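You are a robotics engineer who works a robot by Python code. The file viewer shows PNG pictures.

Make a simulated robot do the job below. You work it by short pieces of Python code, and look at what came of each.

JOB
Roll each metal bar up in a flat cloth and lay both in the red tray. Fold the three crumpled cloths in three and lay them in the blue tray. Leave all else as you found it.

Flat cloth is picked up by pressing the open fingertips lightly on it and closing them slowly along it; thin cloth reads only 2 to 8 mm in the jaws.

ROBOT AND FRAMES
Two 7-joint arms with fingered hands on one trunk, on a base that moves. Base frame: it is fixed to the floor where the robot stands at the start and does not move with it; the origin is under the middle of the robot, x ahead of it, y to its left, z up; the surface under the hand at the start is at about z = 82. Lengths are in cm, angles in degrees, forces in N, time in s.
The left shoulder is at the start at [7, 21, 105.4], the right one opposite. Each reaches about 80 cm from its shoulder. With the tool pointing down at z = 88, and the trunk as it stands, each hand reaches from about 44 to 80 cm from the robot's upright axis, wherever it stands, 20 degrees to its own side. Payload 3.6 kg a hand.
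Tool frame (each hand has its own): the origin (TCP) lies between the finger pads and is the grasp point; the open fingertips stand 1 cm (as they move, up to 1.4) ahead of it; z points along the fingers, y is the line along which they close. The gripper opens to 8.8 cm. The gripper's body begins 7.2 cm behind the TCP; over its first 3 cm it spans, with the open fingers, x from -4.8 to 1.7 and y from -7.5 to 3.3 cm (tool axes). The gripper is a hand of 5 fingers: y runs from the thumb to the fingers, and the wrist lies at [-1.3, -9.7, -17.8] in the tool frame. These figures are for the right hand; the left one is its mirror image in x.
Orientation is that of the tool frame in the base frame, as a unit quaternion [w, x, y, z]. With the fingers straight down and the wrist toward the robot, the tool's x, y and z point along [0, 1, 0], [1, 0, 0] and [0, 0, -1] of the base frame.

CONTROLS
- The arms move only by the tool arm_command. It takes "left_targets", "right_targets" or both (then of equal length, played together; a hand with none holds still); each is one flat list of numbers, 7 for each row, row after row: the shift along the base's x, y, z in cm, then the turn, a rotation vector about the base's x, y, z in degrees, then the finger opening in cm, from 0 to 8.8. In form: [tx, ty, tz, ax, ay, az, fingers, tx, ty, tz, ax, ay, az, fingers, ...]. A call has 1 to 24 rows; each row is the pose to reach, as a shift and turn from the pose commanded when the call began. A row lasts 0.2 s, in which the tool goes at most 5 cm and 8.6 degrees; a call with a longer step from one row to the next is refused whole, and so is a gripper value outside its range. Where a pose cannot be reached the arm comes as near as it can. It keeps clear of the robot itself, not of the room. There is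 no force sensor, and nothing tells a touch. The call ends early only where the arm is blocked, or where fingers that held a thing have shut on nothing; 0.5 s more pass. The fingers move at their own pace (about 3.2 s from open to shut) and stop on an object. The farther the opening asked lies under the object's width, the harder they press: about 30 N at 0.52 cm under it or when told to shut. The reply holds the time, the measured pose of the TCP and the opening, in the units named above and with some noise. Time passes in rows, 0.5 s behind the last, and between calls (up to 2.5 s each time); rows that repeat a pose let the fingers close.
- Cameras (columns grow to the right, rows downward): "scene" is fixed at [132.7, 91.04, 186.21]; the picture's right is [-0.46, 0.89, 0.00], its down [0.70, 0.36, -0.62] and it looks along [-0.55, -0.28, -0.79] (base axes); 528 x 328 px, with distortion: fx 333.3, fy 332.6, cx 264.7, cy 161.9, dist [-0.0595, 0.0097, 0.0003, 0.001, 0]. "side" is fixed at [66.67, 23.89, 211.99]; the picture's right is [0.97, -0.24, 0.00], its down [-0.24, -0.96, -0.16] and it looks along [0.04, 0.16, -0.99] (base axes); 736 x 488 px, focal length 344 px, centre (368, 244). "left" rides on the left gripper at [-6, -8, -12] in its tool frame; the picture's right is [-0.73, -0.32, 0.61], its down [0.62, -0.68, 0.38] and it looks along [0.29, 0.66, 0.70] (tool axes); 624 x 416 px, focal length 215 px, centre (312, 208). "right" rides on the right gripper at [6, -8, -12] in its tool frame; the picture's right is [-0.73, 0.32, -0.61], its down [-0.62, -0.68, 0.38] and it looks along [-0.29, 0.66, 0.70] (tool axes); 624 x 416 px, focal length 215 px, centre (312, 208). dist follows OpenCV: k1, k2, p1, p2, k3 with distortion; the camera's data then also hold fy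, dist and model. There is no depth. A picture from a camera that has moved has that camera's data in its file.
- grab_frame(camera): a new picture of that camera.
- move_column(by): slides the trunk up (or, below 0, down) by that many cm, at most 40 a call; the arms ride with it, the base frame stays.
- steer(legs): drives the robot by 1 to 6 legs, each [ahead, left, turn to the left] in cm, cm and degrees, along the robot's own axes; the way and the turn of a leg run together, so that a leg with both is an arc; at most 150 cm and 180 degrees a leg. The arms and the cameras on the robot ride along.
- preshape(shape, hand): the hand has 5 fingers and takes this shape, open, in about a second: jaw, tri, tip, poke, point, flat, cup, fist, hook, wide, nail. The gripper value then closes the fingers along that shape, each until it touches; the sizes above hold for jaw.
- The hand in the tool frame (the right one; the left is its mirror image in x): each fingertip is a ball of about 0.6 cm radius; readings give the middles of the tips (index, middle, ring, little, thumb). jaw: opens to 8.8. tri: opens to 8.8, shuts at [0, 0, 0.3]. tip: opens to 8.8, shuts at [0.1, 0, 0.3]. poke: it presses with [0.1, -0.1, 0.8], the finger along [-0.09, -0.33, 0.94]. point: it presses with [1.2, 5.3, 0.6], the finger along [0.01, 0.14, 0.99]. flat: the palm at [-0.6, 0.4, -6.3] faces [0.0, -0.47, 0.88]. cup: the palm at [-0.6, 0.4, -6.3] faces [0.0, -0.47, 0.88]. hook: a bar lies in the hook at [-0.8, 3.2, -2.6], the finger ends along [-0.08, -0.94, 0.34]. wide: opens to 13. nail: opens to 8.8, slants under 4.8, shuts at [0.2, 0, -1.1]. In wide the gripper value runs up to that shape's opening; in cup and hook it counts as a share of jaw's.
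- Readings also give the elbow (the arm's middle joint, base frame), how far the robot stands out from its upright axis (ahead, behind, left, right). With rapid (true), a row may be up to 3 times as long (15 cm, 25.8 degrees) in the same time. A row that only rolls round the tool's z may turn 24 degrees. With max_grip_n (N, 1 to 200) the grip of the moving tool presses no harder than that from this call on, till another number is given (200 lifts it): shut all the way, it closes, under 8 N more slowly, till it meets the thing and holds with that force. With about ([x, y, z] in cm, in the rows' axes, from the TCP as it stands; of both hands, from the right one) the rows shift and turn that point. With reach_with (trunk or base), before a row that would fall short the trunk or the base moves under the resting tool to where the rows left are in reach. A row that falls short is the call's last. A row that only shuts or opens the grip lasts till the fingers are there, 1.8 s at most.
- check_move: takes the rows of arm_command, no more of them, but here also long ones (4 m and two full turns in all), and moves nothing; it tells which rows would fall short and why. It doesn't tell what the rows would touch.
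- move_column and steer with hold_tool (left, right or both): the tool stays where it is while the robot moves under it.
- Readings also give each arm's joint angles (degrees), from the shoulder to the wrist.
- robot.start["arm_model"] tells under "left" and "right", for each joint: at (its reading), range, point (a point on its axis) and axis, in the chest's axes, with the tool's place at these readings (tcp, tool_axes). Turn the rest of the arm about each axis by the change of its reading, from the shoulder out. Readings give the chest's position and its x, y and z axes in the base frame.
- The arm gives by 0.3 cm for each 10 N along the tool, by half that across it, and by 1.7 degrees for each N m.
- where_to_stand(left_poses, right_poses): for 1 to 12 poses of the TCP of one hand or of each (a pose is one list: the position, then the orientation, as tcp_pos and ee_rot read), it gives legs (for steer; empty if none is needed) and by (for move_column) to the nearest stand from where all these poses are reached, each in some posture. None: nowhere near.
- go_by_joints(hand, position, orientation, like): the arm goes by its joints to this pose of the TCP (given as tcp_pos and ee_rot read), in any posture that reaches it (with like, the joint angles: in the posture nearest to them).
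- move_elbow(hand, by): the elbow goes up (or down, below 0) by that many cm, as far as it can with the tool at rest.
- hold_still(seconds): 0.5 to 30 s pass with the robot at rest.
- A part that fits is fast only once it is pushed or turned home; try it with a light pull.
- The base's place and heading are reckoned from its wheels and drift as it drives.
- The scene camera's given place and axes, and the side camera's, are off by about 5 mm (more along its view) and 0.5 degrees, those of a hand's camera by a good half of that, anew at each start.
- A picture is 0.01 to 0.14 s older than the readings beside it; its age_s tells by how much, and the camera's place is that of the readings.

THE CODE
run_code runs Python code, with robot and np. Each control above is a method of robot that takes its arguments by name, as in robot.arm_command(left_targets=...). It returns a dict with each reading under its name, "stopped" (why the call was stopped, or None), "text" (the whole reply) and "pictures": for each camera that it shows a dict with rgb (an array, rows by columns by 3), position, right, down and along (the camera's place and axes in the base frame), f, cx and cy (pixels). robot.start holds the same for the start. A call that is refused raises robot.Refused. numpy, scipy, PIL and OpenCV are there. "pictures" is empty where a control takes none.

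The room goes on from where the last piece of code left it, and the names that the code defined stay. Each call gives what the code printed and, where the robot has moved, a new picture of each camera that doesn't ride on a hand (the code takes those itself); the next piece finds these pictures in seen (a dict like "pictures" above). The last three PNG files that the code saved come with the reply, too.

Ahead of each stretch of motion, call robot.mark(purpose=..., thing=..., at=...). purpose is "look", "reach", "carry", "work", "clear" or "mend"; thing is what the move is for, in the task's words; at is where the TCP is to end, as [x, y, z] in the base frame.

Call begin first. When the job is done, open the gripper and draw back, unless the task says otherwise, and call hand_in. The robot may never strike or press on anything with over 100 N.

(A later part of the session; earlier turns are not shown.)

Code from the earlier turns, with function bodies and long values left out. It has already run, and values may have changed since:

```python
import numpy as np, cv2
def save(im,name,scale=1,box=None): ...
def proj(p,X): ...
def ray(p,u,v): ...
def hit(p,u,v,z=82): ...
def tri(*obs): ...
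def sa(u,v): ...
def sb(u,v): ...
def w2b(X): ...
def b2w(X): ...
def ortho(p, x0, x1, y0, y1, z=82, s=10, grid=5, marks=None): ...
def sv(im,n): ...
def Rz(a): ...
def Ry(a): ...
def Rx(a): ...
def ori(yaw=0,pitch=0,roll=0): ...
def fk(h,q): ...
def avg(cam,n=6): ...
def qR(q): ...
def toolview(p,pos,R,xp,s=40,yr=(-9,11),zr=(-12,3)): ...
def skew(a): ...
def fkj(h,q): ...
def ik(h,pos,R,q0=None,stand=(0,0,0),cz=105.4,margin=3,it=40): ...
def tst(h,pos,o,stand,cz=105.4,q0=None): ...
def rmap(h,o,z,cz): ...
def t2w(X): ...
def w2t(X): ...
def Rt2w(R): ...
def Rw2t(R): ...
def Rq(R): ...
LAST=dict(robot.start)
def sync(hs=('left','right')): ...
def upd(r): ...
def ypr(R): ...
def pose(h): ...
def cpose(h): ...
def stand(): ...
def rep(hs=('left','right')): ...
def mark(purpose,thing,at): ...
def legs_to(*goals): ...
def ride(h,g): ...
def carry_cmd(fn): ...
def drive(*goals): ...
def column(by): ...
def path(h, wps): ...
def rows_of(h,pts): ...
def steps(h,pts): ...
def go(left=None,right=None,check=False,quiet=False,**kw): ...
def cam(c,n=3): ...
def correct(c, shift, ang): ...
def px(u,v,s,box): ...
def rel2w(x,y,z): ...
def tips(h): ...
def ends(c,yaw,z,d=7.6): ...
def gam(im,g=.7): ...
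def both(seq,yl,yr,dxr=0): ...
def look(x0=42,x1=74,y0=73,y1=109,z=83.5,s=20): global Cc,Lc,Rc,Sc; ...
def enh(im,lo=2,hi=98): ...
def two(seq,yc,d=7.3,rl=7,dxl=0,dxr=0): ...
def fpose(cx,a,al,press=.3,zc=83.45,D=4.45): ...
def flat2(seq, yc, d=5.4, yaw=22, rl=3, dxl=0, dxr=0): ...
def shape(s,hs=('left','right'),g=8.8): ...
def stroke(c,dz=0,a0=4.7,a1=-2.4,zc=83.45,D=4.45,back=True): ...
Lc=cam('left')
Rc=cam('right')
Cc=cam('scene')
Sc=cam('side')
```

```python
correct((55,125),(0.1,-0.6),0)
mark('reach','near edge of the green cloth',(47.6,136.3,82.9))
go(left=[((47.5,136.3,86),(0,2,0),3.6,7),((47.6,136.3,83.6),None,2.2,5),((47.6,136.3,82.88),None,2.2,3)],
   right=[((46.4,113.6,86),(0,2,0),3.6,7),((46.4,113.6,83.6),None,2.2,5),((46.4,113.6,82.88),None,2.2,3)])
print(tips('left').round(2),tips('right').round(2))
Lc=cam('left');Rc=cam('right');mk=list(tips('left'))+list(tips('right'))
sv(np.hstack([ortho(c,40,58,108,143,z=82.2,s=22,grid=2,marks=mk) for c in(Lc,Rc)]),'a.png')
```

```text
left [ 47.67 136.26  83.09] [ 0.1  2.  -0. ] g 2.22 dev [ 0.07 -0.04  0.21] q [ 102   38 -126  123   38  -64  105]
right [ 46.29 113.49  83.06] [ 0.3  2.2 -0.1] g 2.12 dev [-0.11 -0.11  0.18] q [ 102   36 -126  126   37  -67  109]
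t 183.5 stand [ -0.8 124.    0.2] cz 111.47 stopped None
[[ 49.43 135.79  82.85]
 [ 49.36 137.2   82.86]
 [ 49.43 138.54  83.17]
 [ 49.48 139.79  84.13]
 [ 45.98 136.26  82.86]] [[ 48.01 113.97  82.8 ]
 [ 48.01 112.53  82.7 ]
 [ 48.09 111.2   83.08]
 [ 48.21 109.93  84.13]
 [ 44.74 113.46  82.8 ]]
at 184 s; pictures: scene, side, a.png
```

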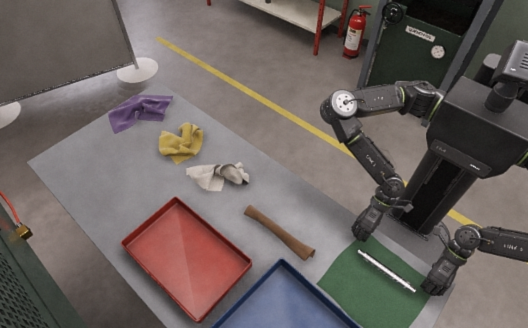

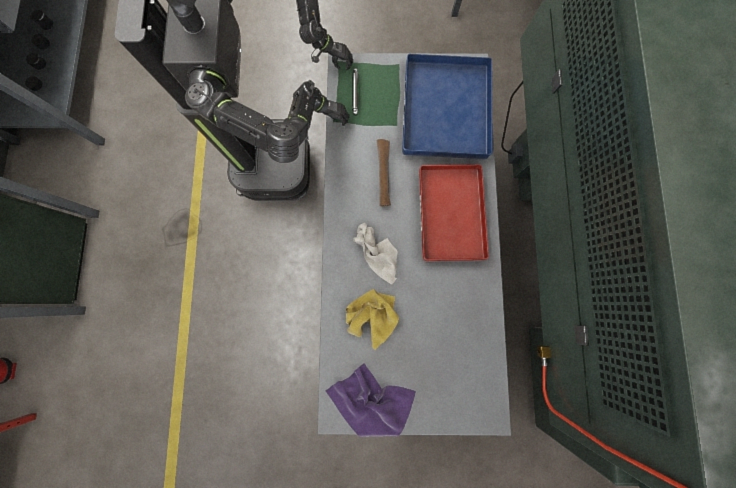

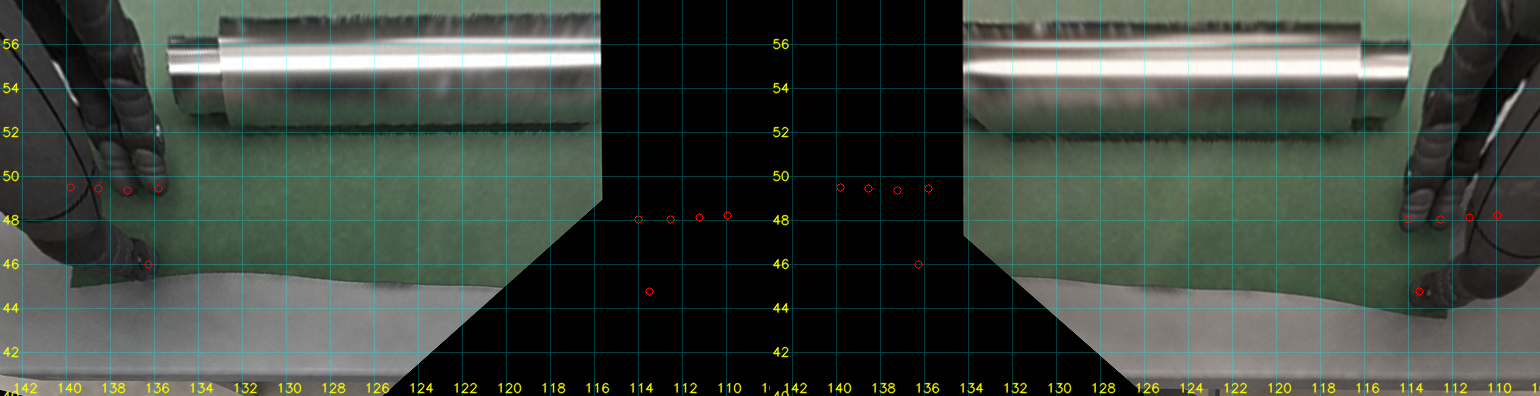

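```python
mark('work','near edge of the green cloth',(41.7,136.3,83.4))
go(left=[((48.5,136.3,82.9),None,0,6),(None,None,0,2)],right=[((47.3,113.6,82.9),None,0,6),(None,None,0,2)],quiet=True)
go(left=[((48.3,136.3,83.5),None,0,2),((45,136.3,83.5),None,0,7),((41.6,136.3,83.5),None,0,8),(None,None,0,1)],right=[((47.1,113.6,83.5),None,0,2),((43.8,113.6,83.5),None,0,7),((40.4,113.6,83.5),None,0,8),(None,None,0,1)])
look(36,72,106,144,z=82.8,s=19)
sv(np.hstack([ortho(c,36,56,108,143,z=83.6,s=22,grid=2) for c in(Lc,Rc)]),'a.png')
```

```text
!! time_s: 189.1
left_tcp_pos: [75.76, 123.87, 83.55]
left_ee_rot: [0.014, 0.785, 0.619, 0.011]
left_grip_width: 0.0
left_shape: jaw
left_fingertips: [[-0.64, 0.73, 0.37], [0.52, 0.59, 0.34], [2.31, 0.03, 0.01], [3.59, 0.12, -0.96], [-0.44, 0.59, -0.2]]
left_joint angles: [101.8, 39.4, -126.3, 131.2, 35.1, -70.0, 109.3]
left_elbow: [69.7, 153.0, 115.1]
right_tcp_pos: [69.05, 102.07, 83.57]
right_ee_rot: [0.016, 0.784, 0.62, 0.012]
right_grip_width: 0.0
right_shape: jaw
right_fingertips: [[0.76, 0.0, -0.04], [-0.97, -0.03, 0.15], [-2.34, 0.15, 0.0], [-3.47, 0.42, -0.96], [0.08, 1.1, -0.25]]
right_joint angles: [102.3, 37.2, -127.3, 133.9, 34.5, -73.0, 113.6]
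right_elbow: [52.8, 78.4, 115.4]
left joints allow a turn about the tool's z of: [50.0, -90.0]
right joints allow a turn about the tool's z of: [80.0, -60.0]
trunk travel left (down, up): [-65.2, 28.8]
robot x, y, heading: [29.52, 122.44, -13.4]
stands out: [48.0, 27.0, 46.0, 45.0]
chest position: [30.0, 122.5, 111.58]
chest axes: [[0.9737, -0.2278, -0.0029], [0.2278, 0.9737, 0.0001], [0.0028, -0.0007, 1.0]]
stopped in row 12 (right hand): the held thing left the tool; the commanded pose is now the measured one
left [ 43.78 136.24  83.55] [ 0.1  2.  -0. ] g 0.0 dev [ 2.18 -0.06  0.05] q [ 102   39 -126  131   35  -70  109]
right [ 42.38 113.48  83.57] [ 0.3  2.3 -0.1] g 0.0 dev [ 1.98 -0.12  0.07] q [ 102   37 -127  134   34  -73  114]
t 189.1 stand [ -0.8 124.    0.2] cz 111.58 stopped stopped in row 12 (right hand): the held thing left the tool; the commanded pose is now the measured one
Traceback (most recent call last):
  File "code57", line 4, in <module>
    go(left=[((48.3,136.3,83.5),None,0,2),((45,136.3,83.5),None,0,7),((41.6,136.3,83.5),None,0,8),(None,None,0,1)],right=[((47.1,113.6,83.5),None,0,2),((43.8,113.6,83.5),None,0,7),((40.4,113.6,83.5),None,0,8),(None,None,0,1)])
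    ~~^^^^^^^^^^^^^^^^^^^^^^^^^^^^^^^^^^^^^^^^^^^^^^^^^^^^^^^^^^^^^^^^^^^^^^^^^^^^^^^^^^^^^^^^^^^^^^^^^^^^^^^^^^^^^^^^^^^^^^^^^^^^^^^^^^^^^^^^^^^^^^^^^^^^^^^^^^^^^^^^^^^^^^^^^^^^^^^^^^^^^^^^^^^^^^^^^^^^^^^^^^^^^^^^^^^^^^^^^^^^
  File "code9", line 82, in go
    print('!!',r['text']);rep();sync(list(PT));raise RuntimeError('stopped')
                                               ^^^^^^^^^^^^^^^^^^^^^^^^^^^^^
RuntimeError: stopped
at 189 s; pictures: scene, side
```

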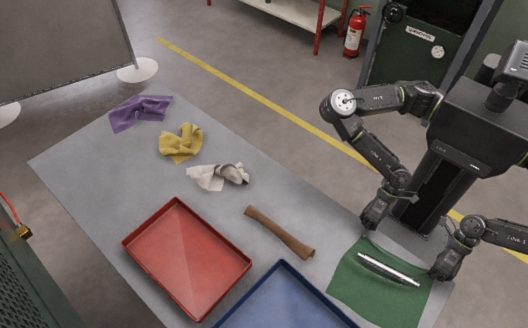

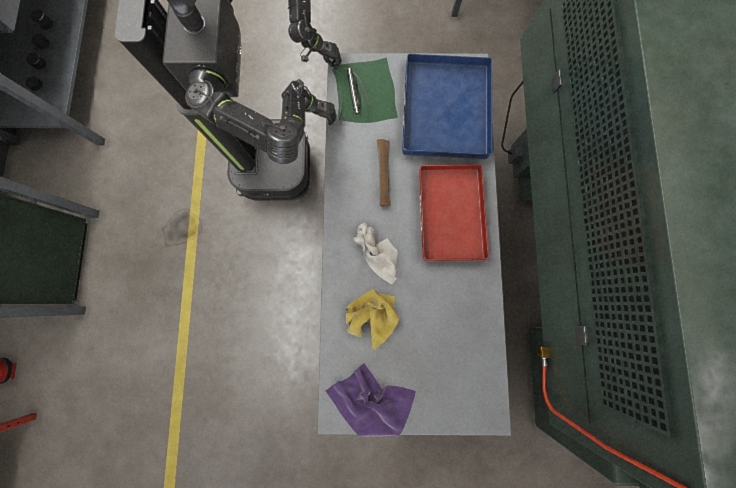

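```python
look(36,74,106,144,z=82.2,s=19)
sv(np.hstack([ortho(c,38,74,108,143,z=82.2,s=20,grid=2) for c in(Lc,Rc)]),'a.png')
```

```text
at 189 s; pictures: b.png, c.png, a.png
```

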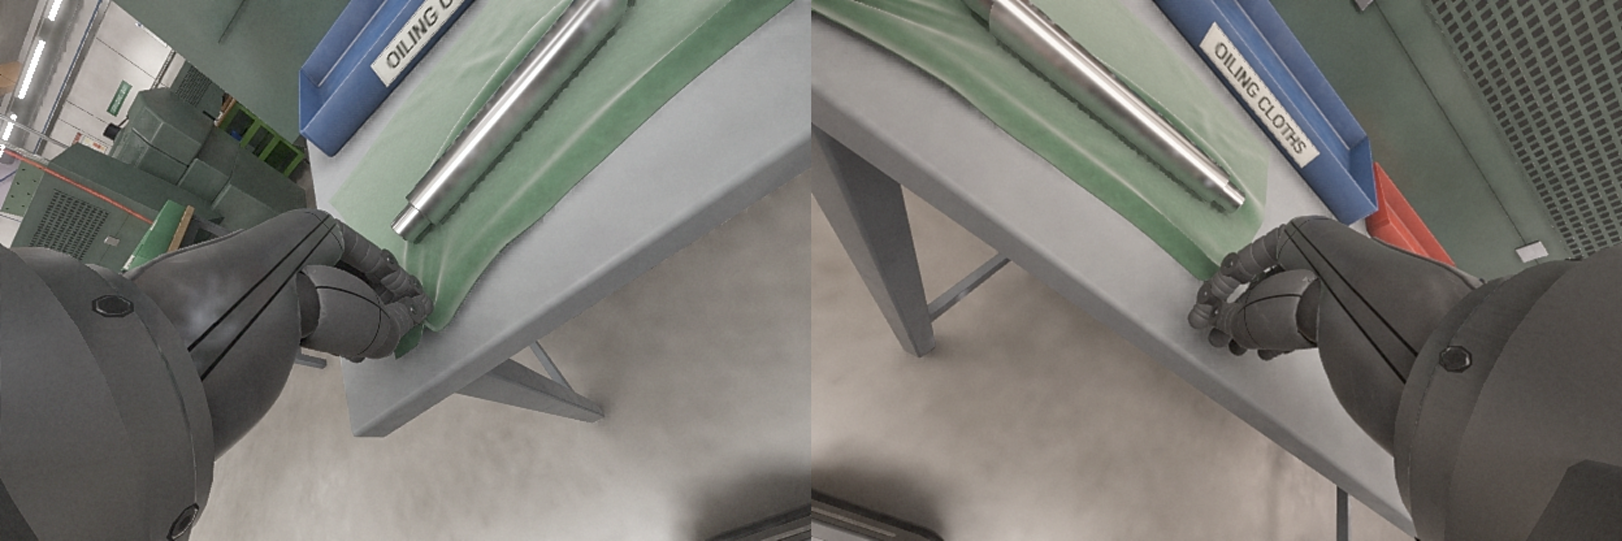

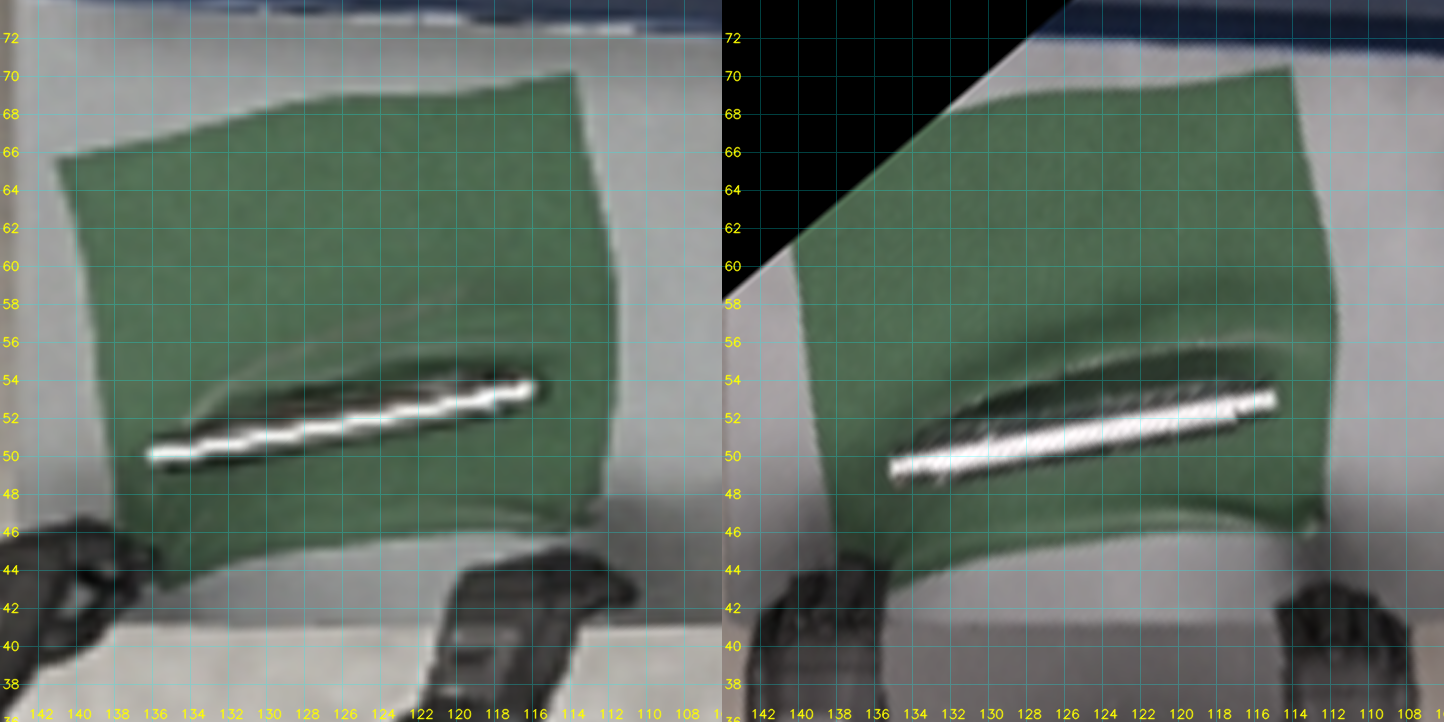

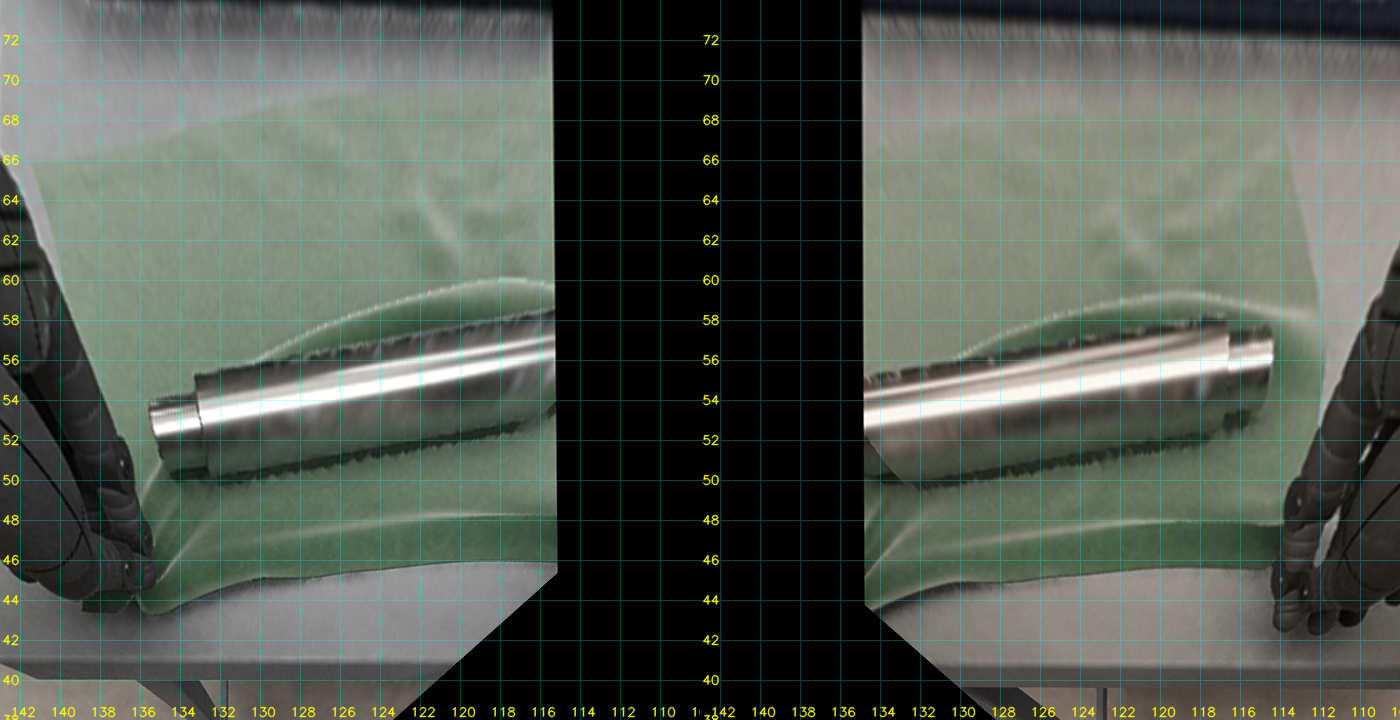

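```python
mark('mend','near edge of the green cloth',(48.2,113.8,82.9))
go(right=[((43.5,113.6,85.5),None,1.4,4),((48.0,113.8,85.3),(6,2,0),2.7,5),((48.2,113.8,82.9),None,2.7,4)],max_grip_n=9)
Rc=cam('right');im1=Rc['rgb'];print(tips('right').round(2))
go(right=[((49.0,113.9,82.92),None,0,8),(None,None,0,3)]);print(LAST['right_fingertips'])
go(right=[((49.4,113.9,84.2),None,0,3)],left=[((44.8,136.2,84.2),None,0,3)]);print(LAST['right_fingertips'],LAST['left_fingertips'])
look(36,74,106,144,z=82.2,s=19)
```

```text
left [ 43.76 136.23  83.55] [ 0.1  2.  -0. ] g 0.0 dev [-0.02 -0.01  0.  ] q [ 102   39 -126  131   35  -70  109]
right [ 48.12 113.84  83.08] [6.1 1.9 0. ] g 2.48 dev [-0.08  0.04  0.18] q [ 102   37 -126  122   37  -60  101]
t 192.3 stand [ -0.8 124.    0.2] cz 111.67 stopped None
[[ 50.07 114.55  82.72]
 [ 50.07 113.13  82.82]
 [ 50.35 111.71  83.11]
 [ 50.61 110.59  84.2 ]
 [ 46.15 113.59  82.71]]
left [ 43.77 136.24  83.52] [ 0.1  2.  -0. ] g 0.0 dev [-0.01 -0.   -0.03] q [ 102   39 -126  131   35  -70  109]
right [ 49.01 113.94  82.95] [6.1 1.9 0. ] g 0.93 dev [0.01 0.04 0.03] q [ 102   36 -127  120   38  -59  101]
t 194.6 stand [ -0.8 124.    0.2] cz 111.58 stopped None
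[[0.34, 0.84, 0.2], [-0.91, 1.0, 0.31], [-2.34, 0.56, -0.06], [-3.47, 0.65, -0.97], [0.05, -0.15, -0.01]]
left [ 44.77 136.17  84.2 ] [ 0.1  2.  -0. ] g 0.0 dev [-0.03 -0.03  0.  ] q [ 103   39 -125  130   37  -69  108]
right [ 49.36 113.92  84.15] [6.1 1.9 0. ] g 0.92 dev [-0.04  0.02 -0.05] q [ 104   36 -126  120   40  -58   99]
t 195.7 stand [ -0.8 124.    0.2] cz 111.58 stopped None
[[0.34, 0.84, 0.2], [-0.91, 0.99, 0.24], [-2.34, 0.56, -0.06], [-3.47, 0.65, -0.97], [0.05, -0.15, -0.01]] [[-0.64, 0.73, 0.37], [0.52, 0.59, 0.34], [2.31, 0.03, 0.01], [3.59, 0.12, -0.96], [-0.44, 0.59, -0.2]]
at 196 s; pictures: scene, side, b.png, c.png
```

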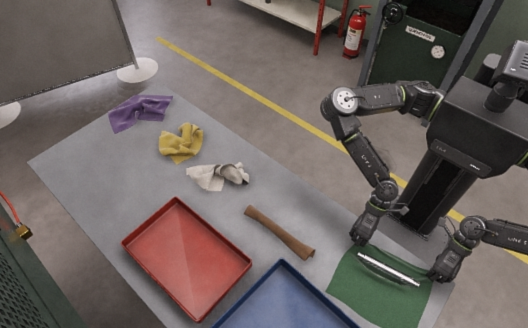

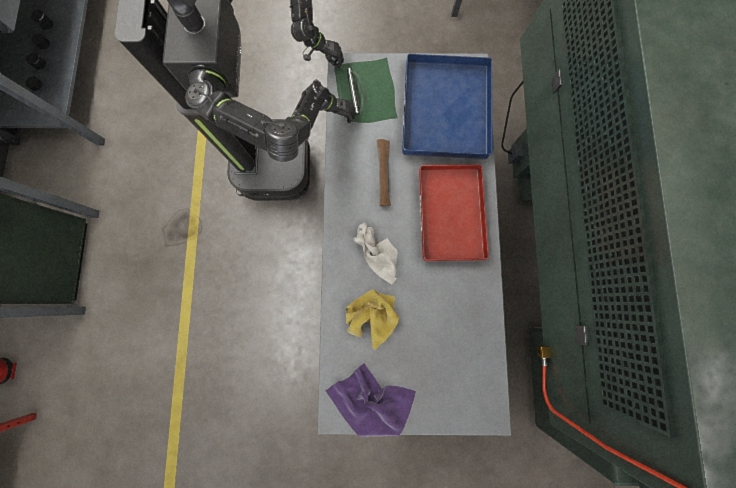

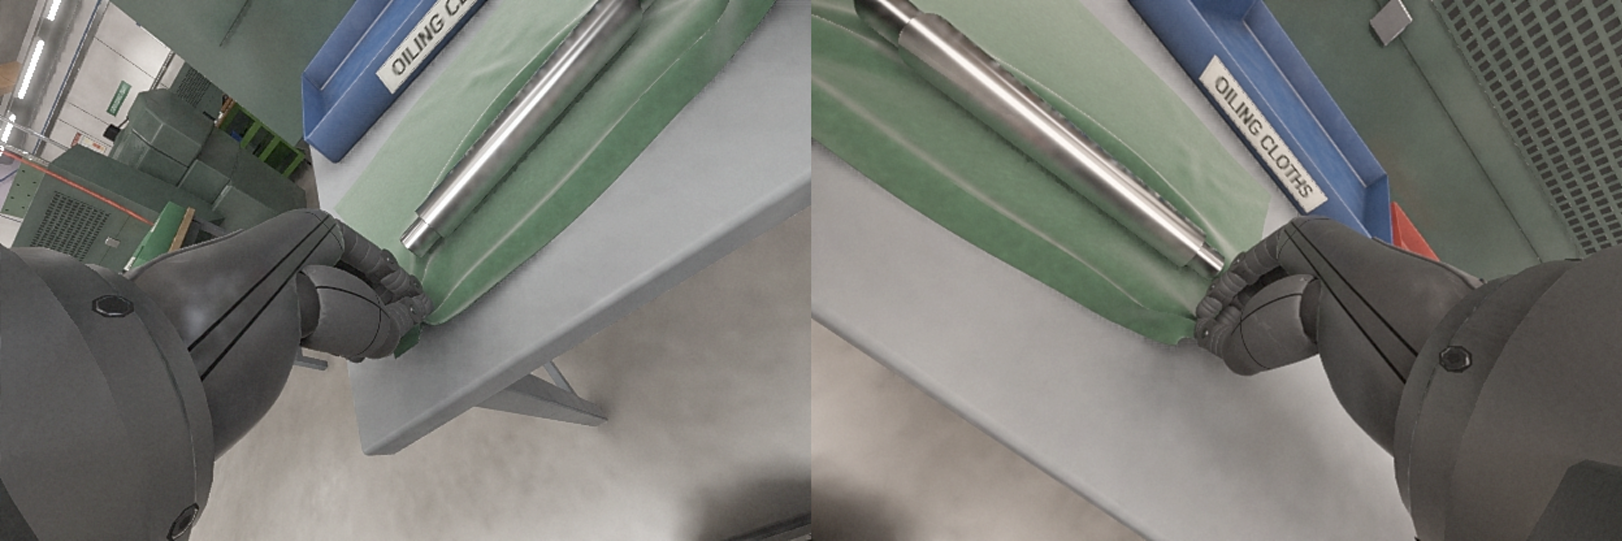

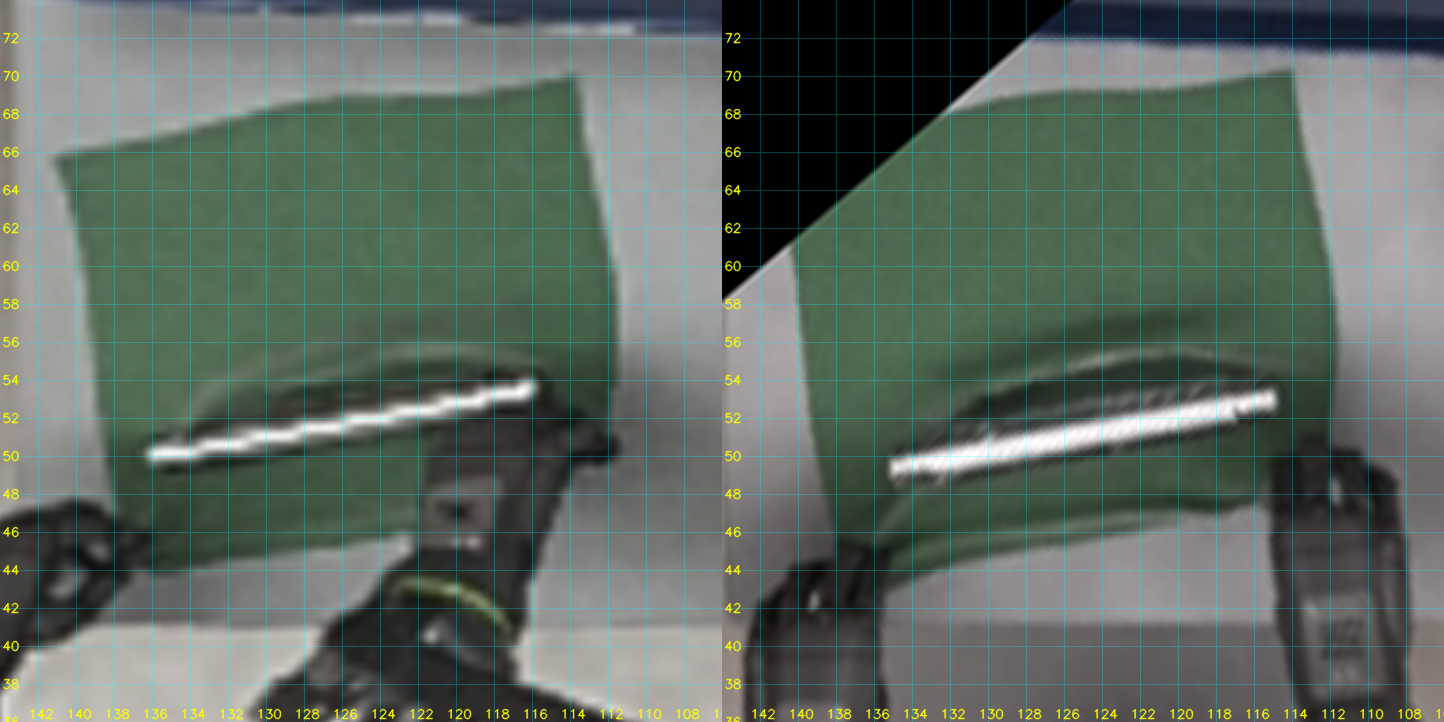

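```python
mark('work','green cloth',(52.5,137.2,85.2))
def fl(seq):
    return dict(left=[((50.1+o,136.9+.17*o,z),(4,p,0),g,n) for o,z,p,g,n in seq],right=[((54.0+o,113.9+.17*o,z),(8,p,0),g,n) for o,z,p,g,n in seq])
go(**fl([(-3.1,85.5,-5,0,4),(-0.8,86.1,-14,0,4),(1.2,85.8,-24,0,4),(2.4,85.2,-30,0,3)]));print(LAST['right_fingertips'],LAST['left_fingertips'])
look(40,74,106,144,z=83.5,s=19)
sv(np.hstack([ortho(c,44,66,108,143,z=84.5,s=20,grid=2) for c in(Lc,Rc)]),'a.png')
```

```text
left [ 52.45 137.28  85.2 ] [  3.9 -29.9  -0.2] g 0.0 dev [-0.05 -0.03  0.  ] q [ 101   30 -117   88   94  -65   59]
right [ 56.41 114.3   85.18] [  8.1 -29.9   0. ] g 0.89 dev [ 0.01 -0.01 -0.02] q [  99   22 -117   73  100  -65   41]
t 199.3 stand [ -0.8 124.    0.2] cz 111.55 stopped None
[[0.4, 0.77, 0.21], [-0.96, 0.89, 0.16], [-2.34, 0.56, -0.06], [-3.47, 0.65, -0.97], [0.04, -0.12, -0.02]] [[-0.64, 0.73, 0.37], [0.64, 0.56, 0.28], [2.31, 0.03, 0.01], [3.59, 0.12, -0.96], [-0.37, 0.68, -0.19]]
at 201 s; pictures: scene, side, b.png, c.png, a.png
```

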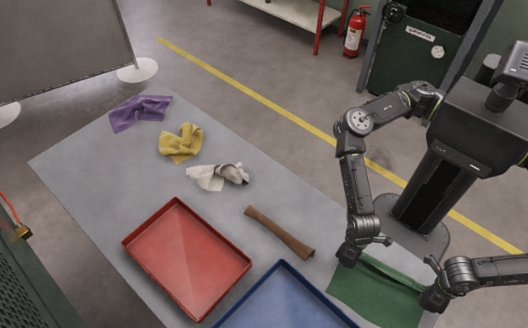

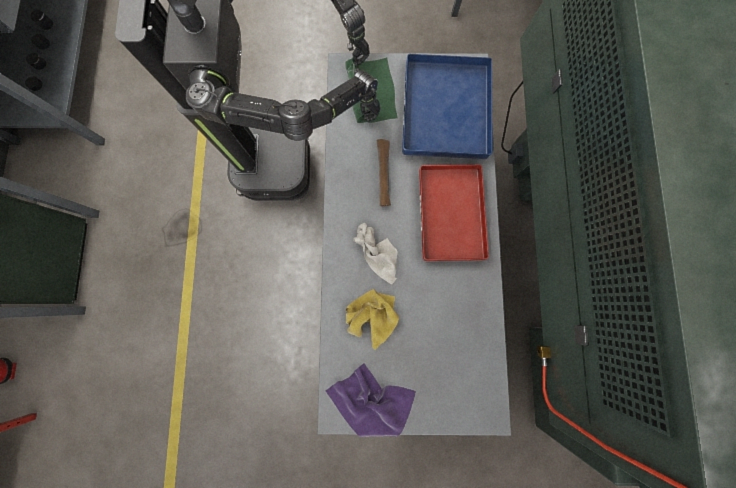

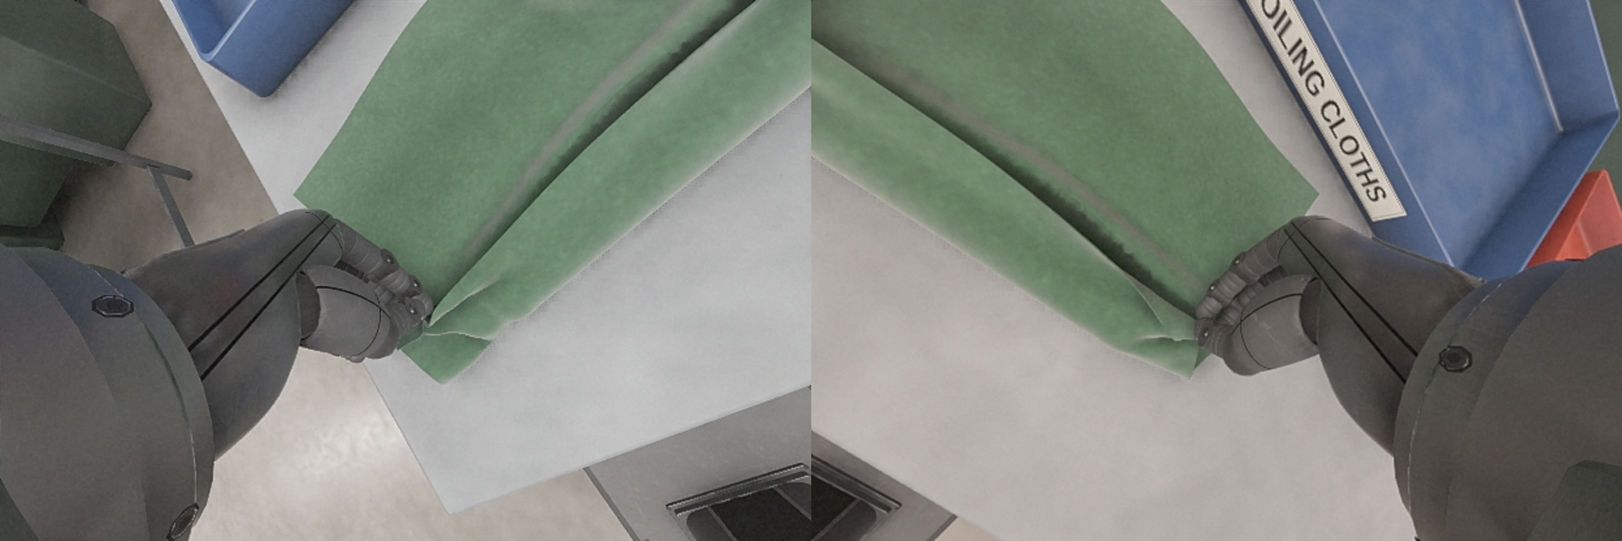

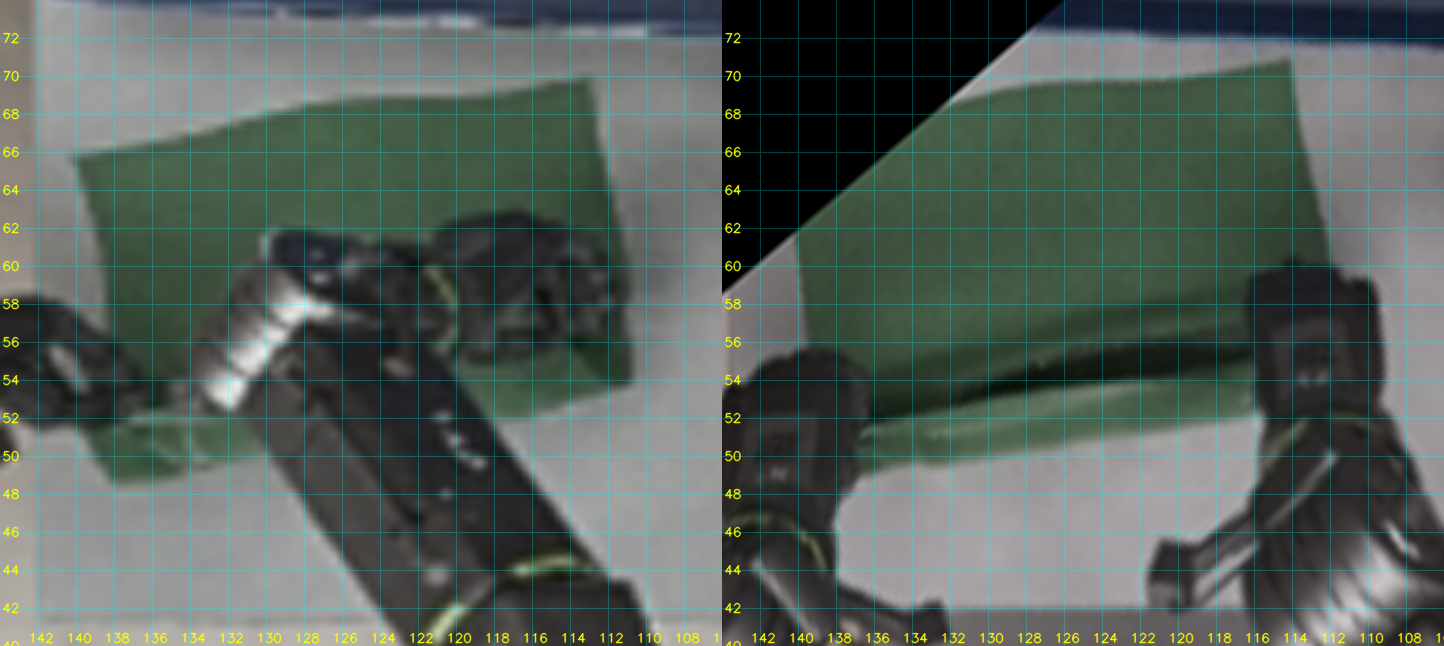

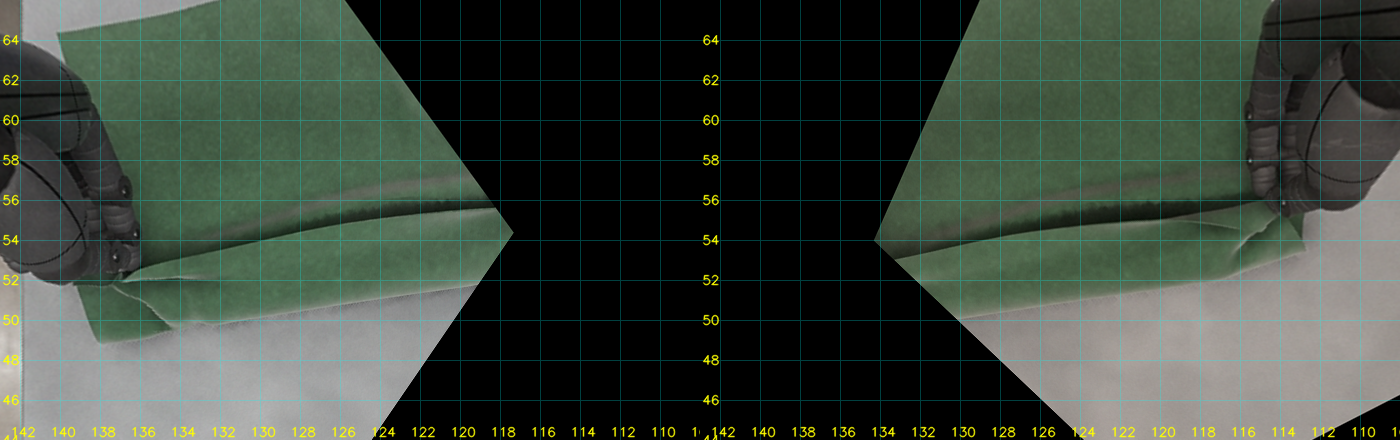

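```python
go(**fl([(3.1,84.5,-32,0,3)]),quiet=True)
mark('reach','roll in the green cloth',(51.2,132.3,83.6))
def bar2(c,yaw,z,p,g,n,d=7.3,rl=7):
    l,r=ends(c,yaw,z,d);return (l,(yaw,p,-rl),g,n),(r,(yaw,p,rl),g,n)
def seq2(*S): return dict(left=[s[0] for s in S],right=[s[1] for s in S])
a=fl([(3.8,85.0,-30,2.0,5),(3.6,87.8,-20,3.2,3)]);b=bar2((52.9,125),10,88.2,0,4.6,5)
go(left=a['left']+[b[0]],right=a['right']+[b[1]])
look(40,74,106,144,z=83.5,s=19)
sv(np.hstack([ortho(c,44,66,108,143,z=83.6,s=20,grid=2) for c in(Lc,Rc)]),'a.png')
```

```text
left [ 51.57 132.09  88.18] [10.  -0.2 -7.2] g 4.49 dev [-0.06 -0.1  -0.02] q [ 106   31 -120  114   52  -64  109]
right [ 54.15 117.84  88.22] [10.3  0.1  7. ] g 4.4 dev [-0.02  0.03  0.02] q [ 105   33 -120  108   56  -48   85]
t 205.6 stand [ -0.8 124.    0.2] cz 111.65 stopped None
at 206 s; pictures: scene, side, b.png, c.png, a.png
```

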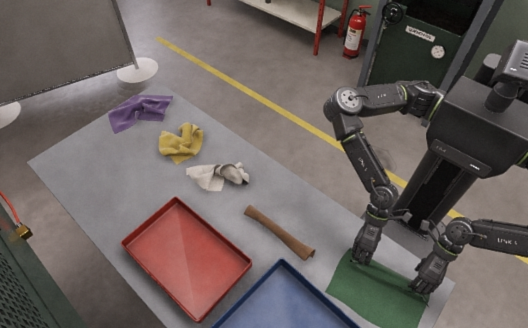

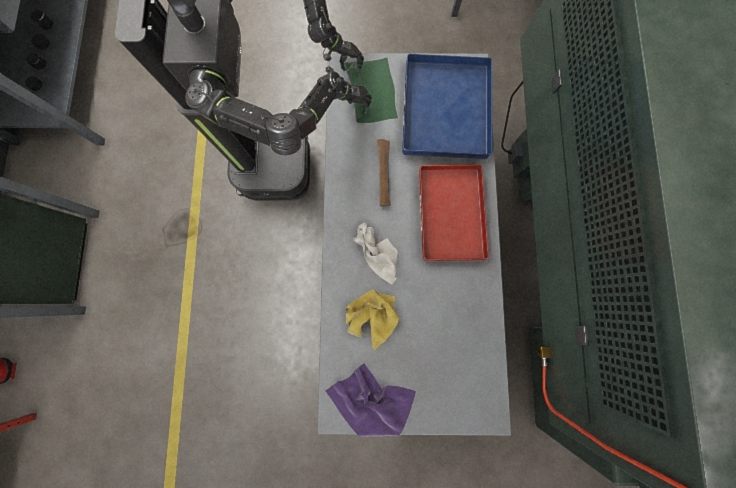

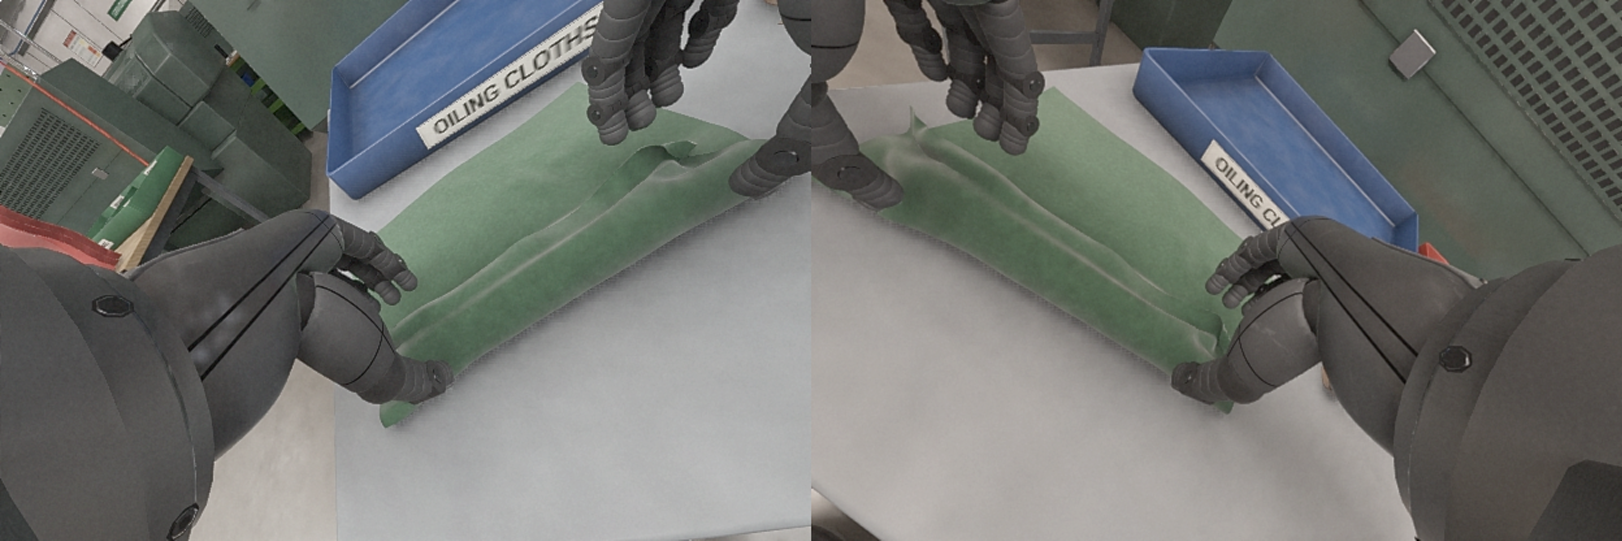

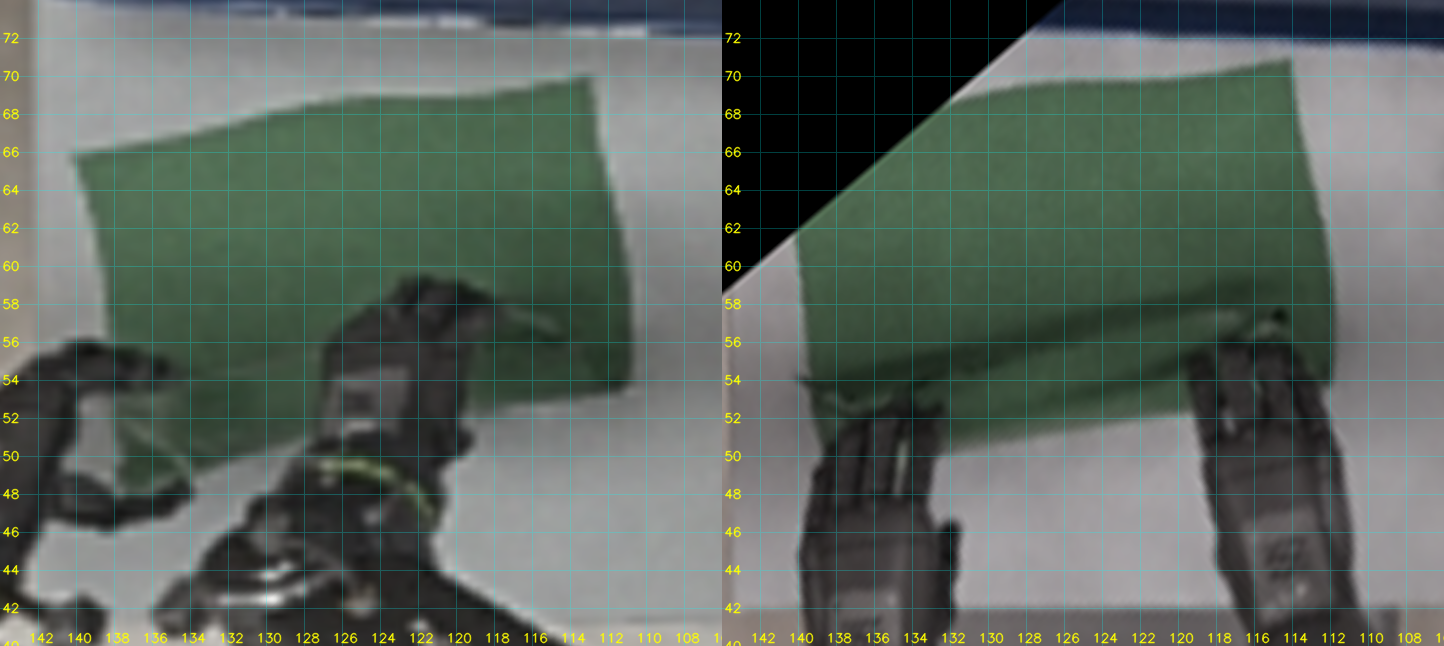

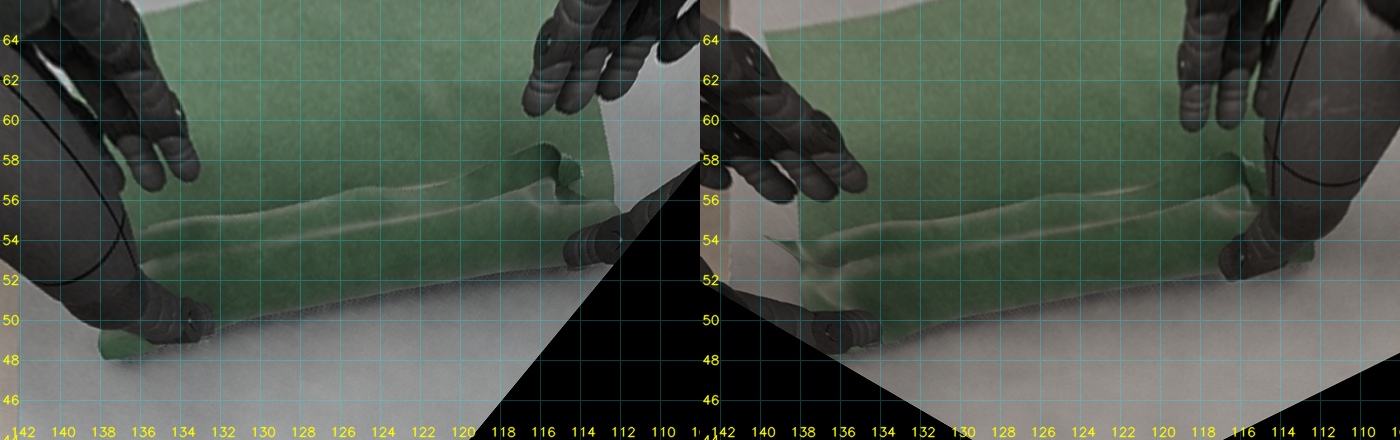

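```python
go(**seq2(bar2((53.0,125),10,83.4,1,4.6,6)),max_grip_n=10,quiet=True)
mark('work','roll in the green cloth',(47,132.3,83.4))
go(**seq2(bar2((53.0,125),10,83.4,1,3.0,4),bar2((47.0,125),-1,83.4,1,3.0,11),bar2((47.0,125),-1,83.4,1,3.0,1)))
go(**seq2(bar2((47.1,125),-1,83.7,1,4.4,4),bar2((46.8,125),-1,87.8,6,4.6,4)),quiet=True)
look(40,74,106,144,z=83.5,s=19)
sv(np.hstack([ortho(c,40,62,108,143,z=83.6,s=20,grid=2) for c in(Lc,Rc)]),'a.png')
```

```text
left [ 47.14 132.26  83.4 ] [-1.   1.  -6.9] g 2.63 dev [ 0.01 -0.04  0.  ] q [ 102   34 -126  123   38  -60  111]
right [ 46.94 117.69  83.37] [-0.7  1.2  7.1] g 2.52 dev [ 0.07 -0.01 -0.03] q [  98   34 -120  123   38  -65  111]
t 211.4 stand [ -0.8 124.    0.2] cz 111.48 stopped None
at 214 s; pictures: scene, side, b.png, c.png, a.png
```

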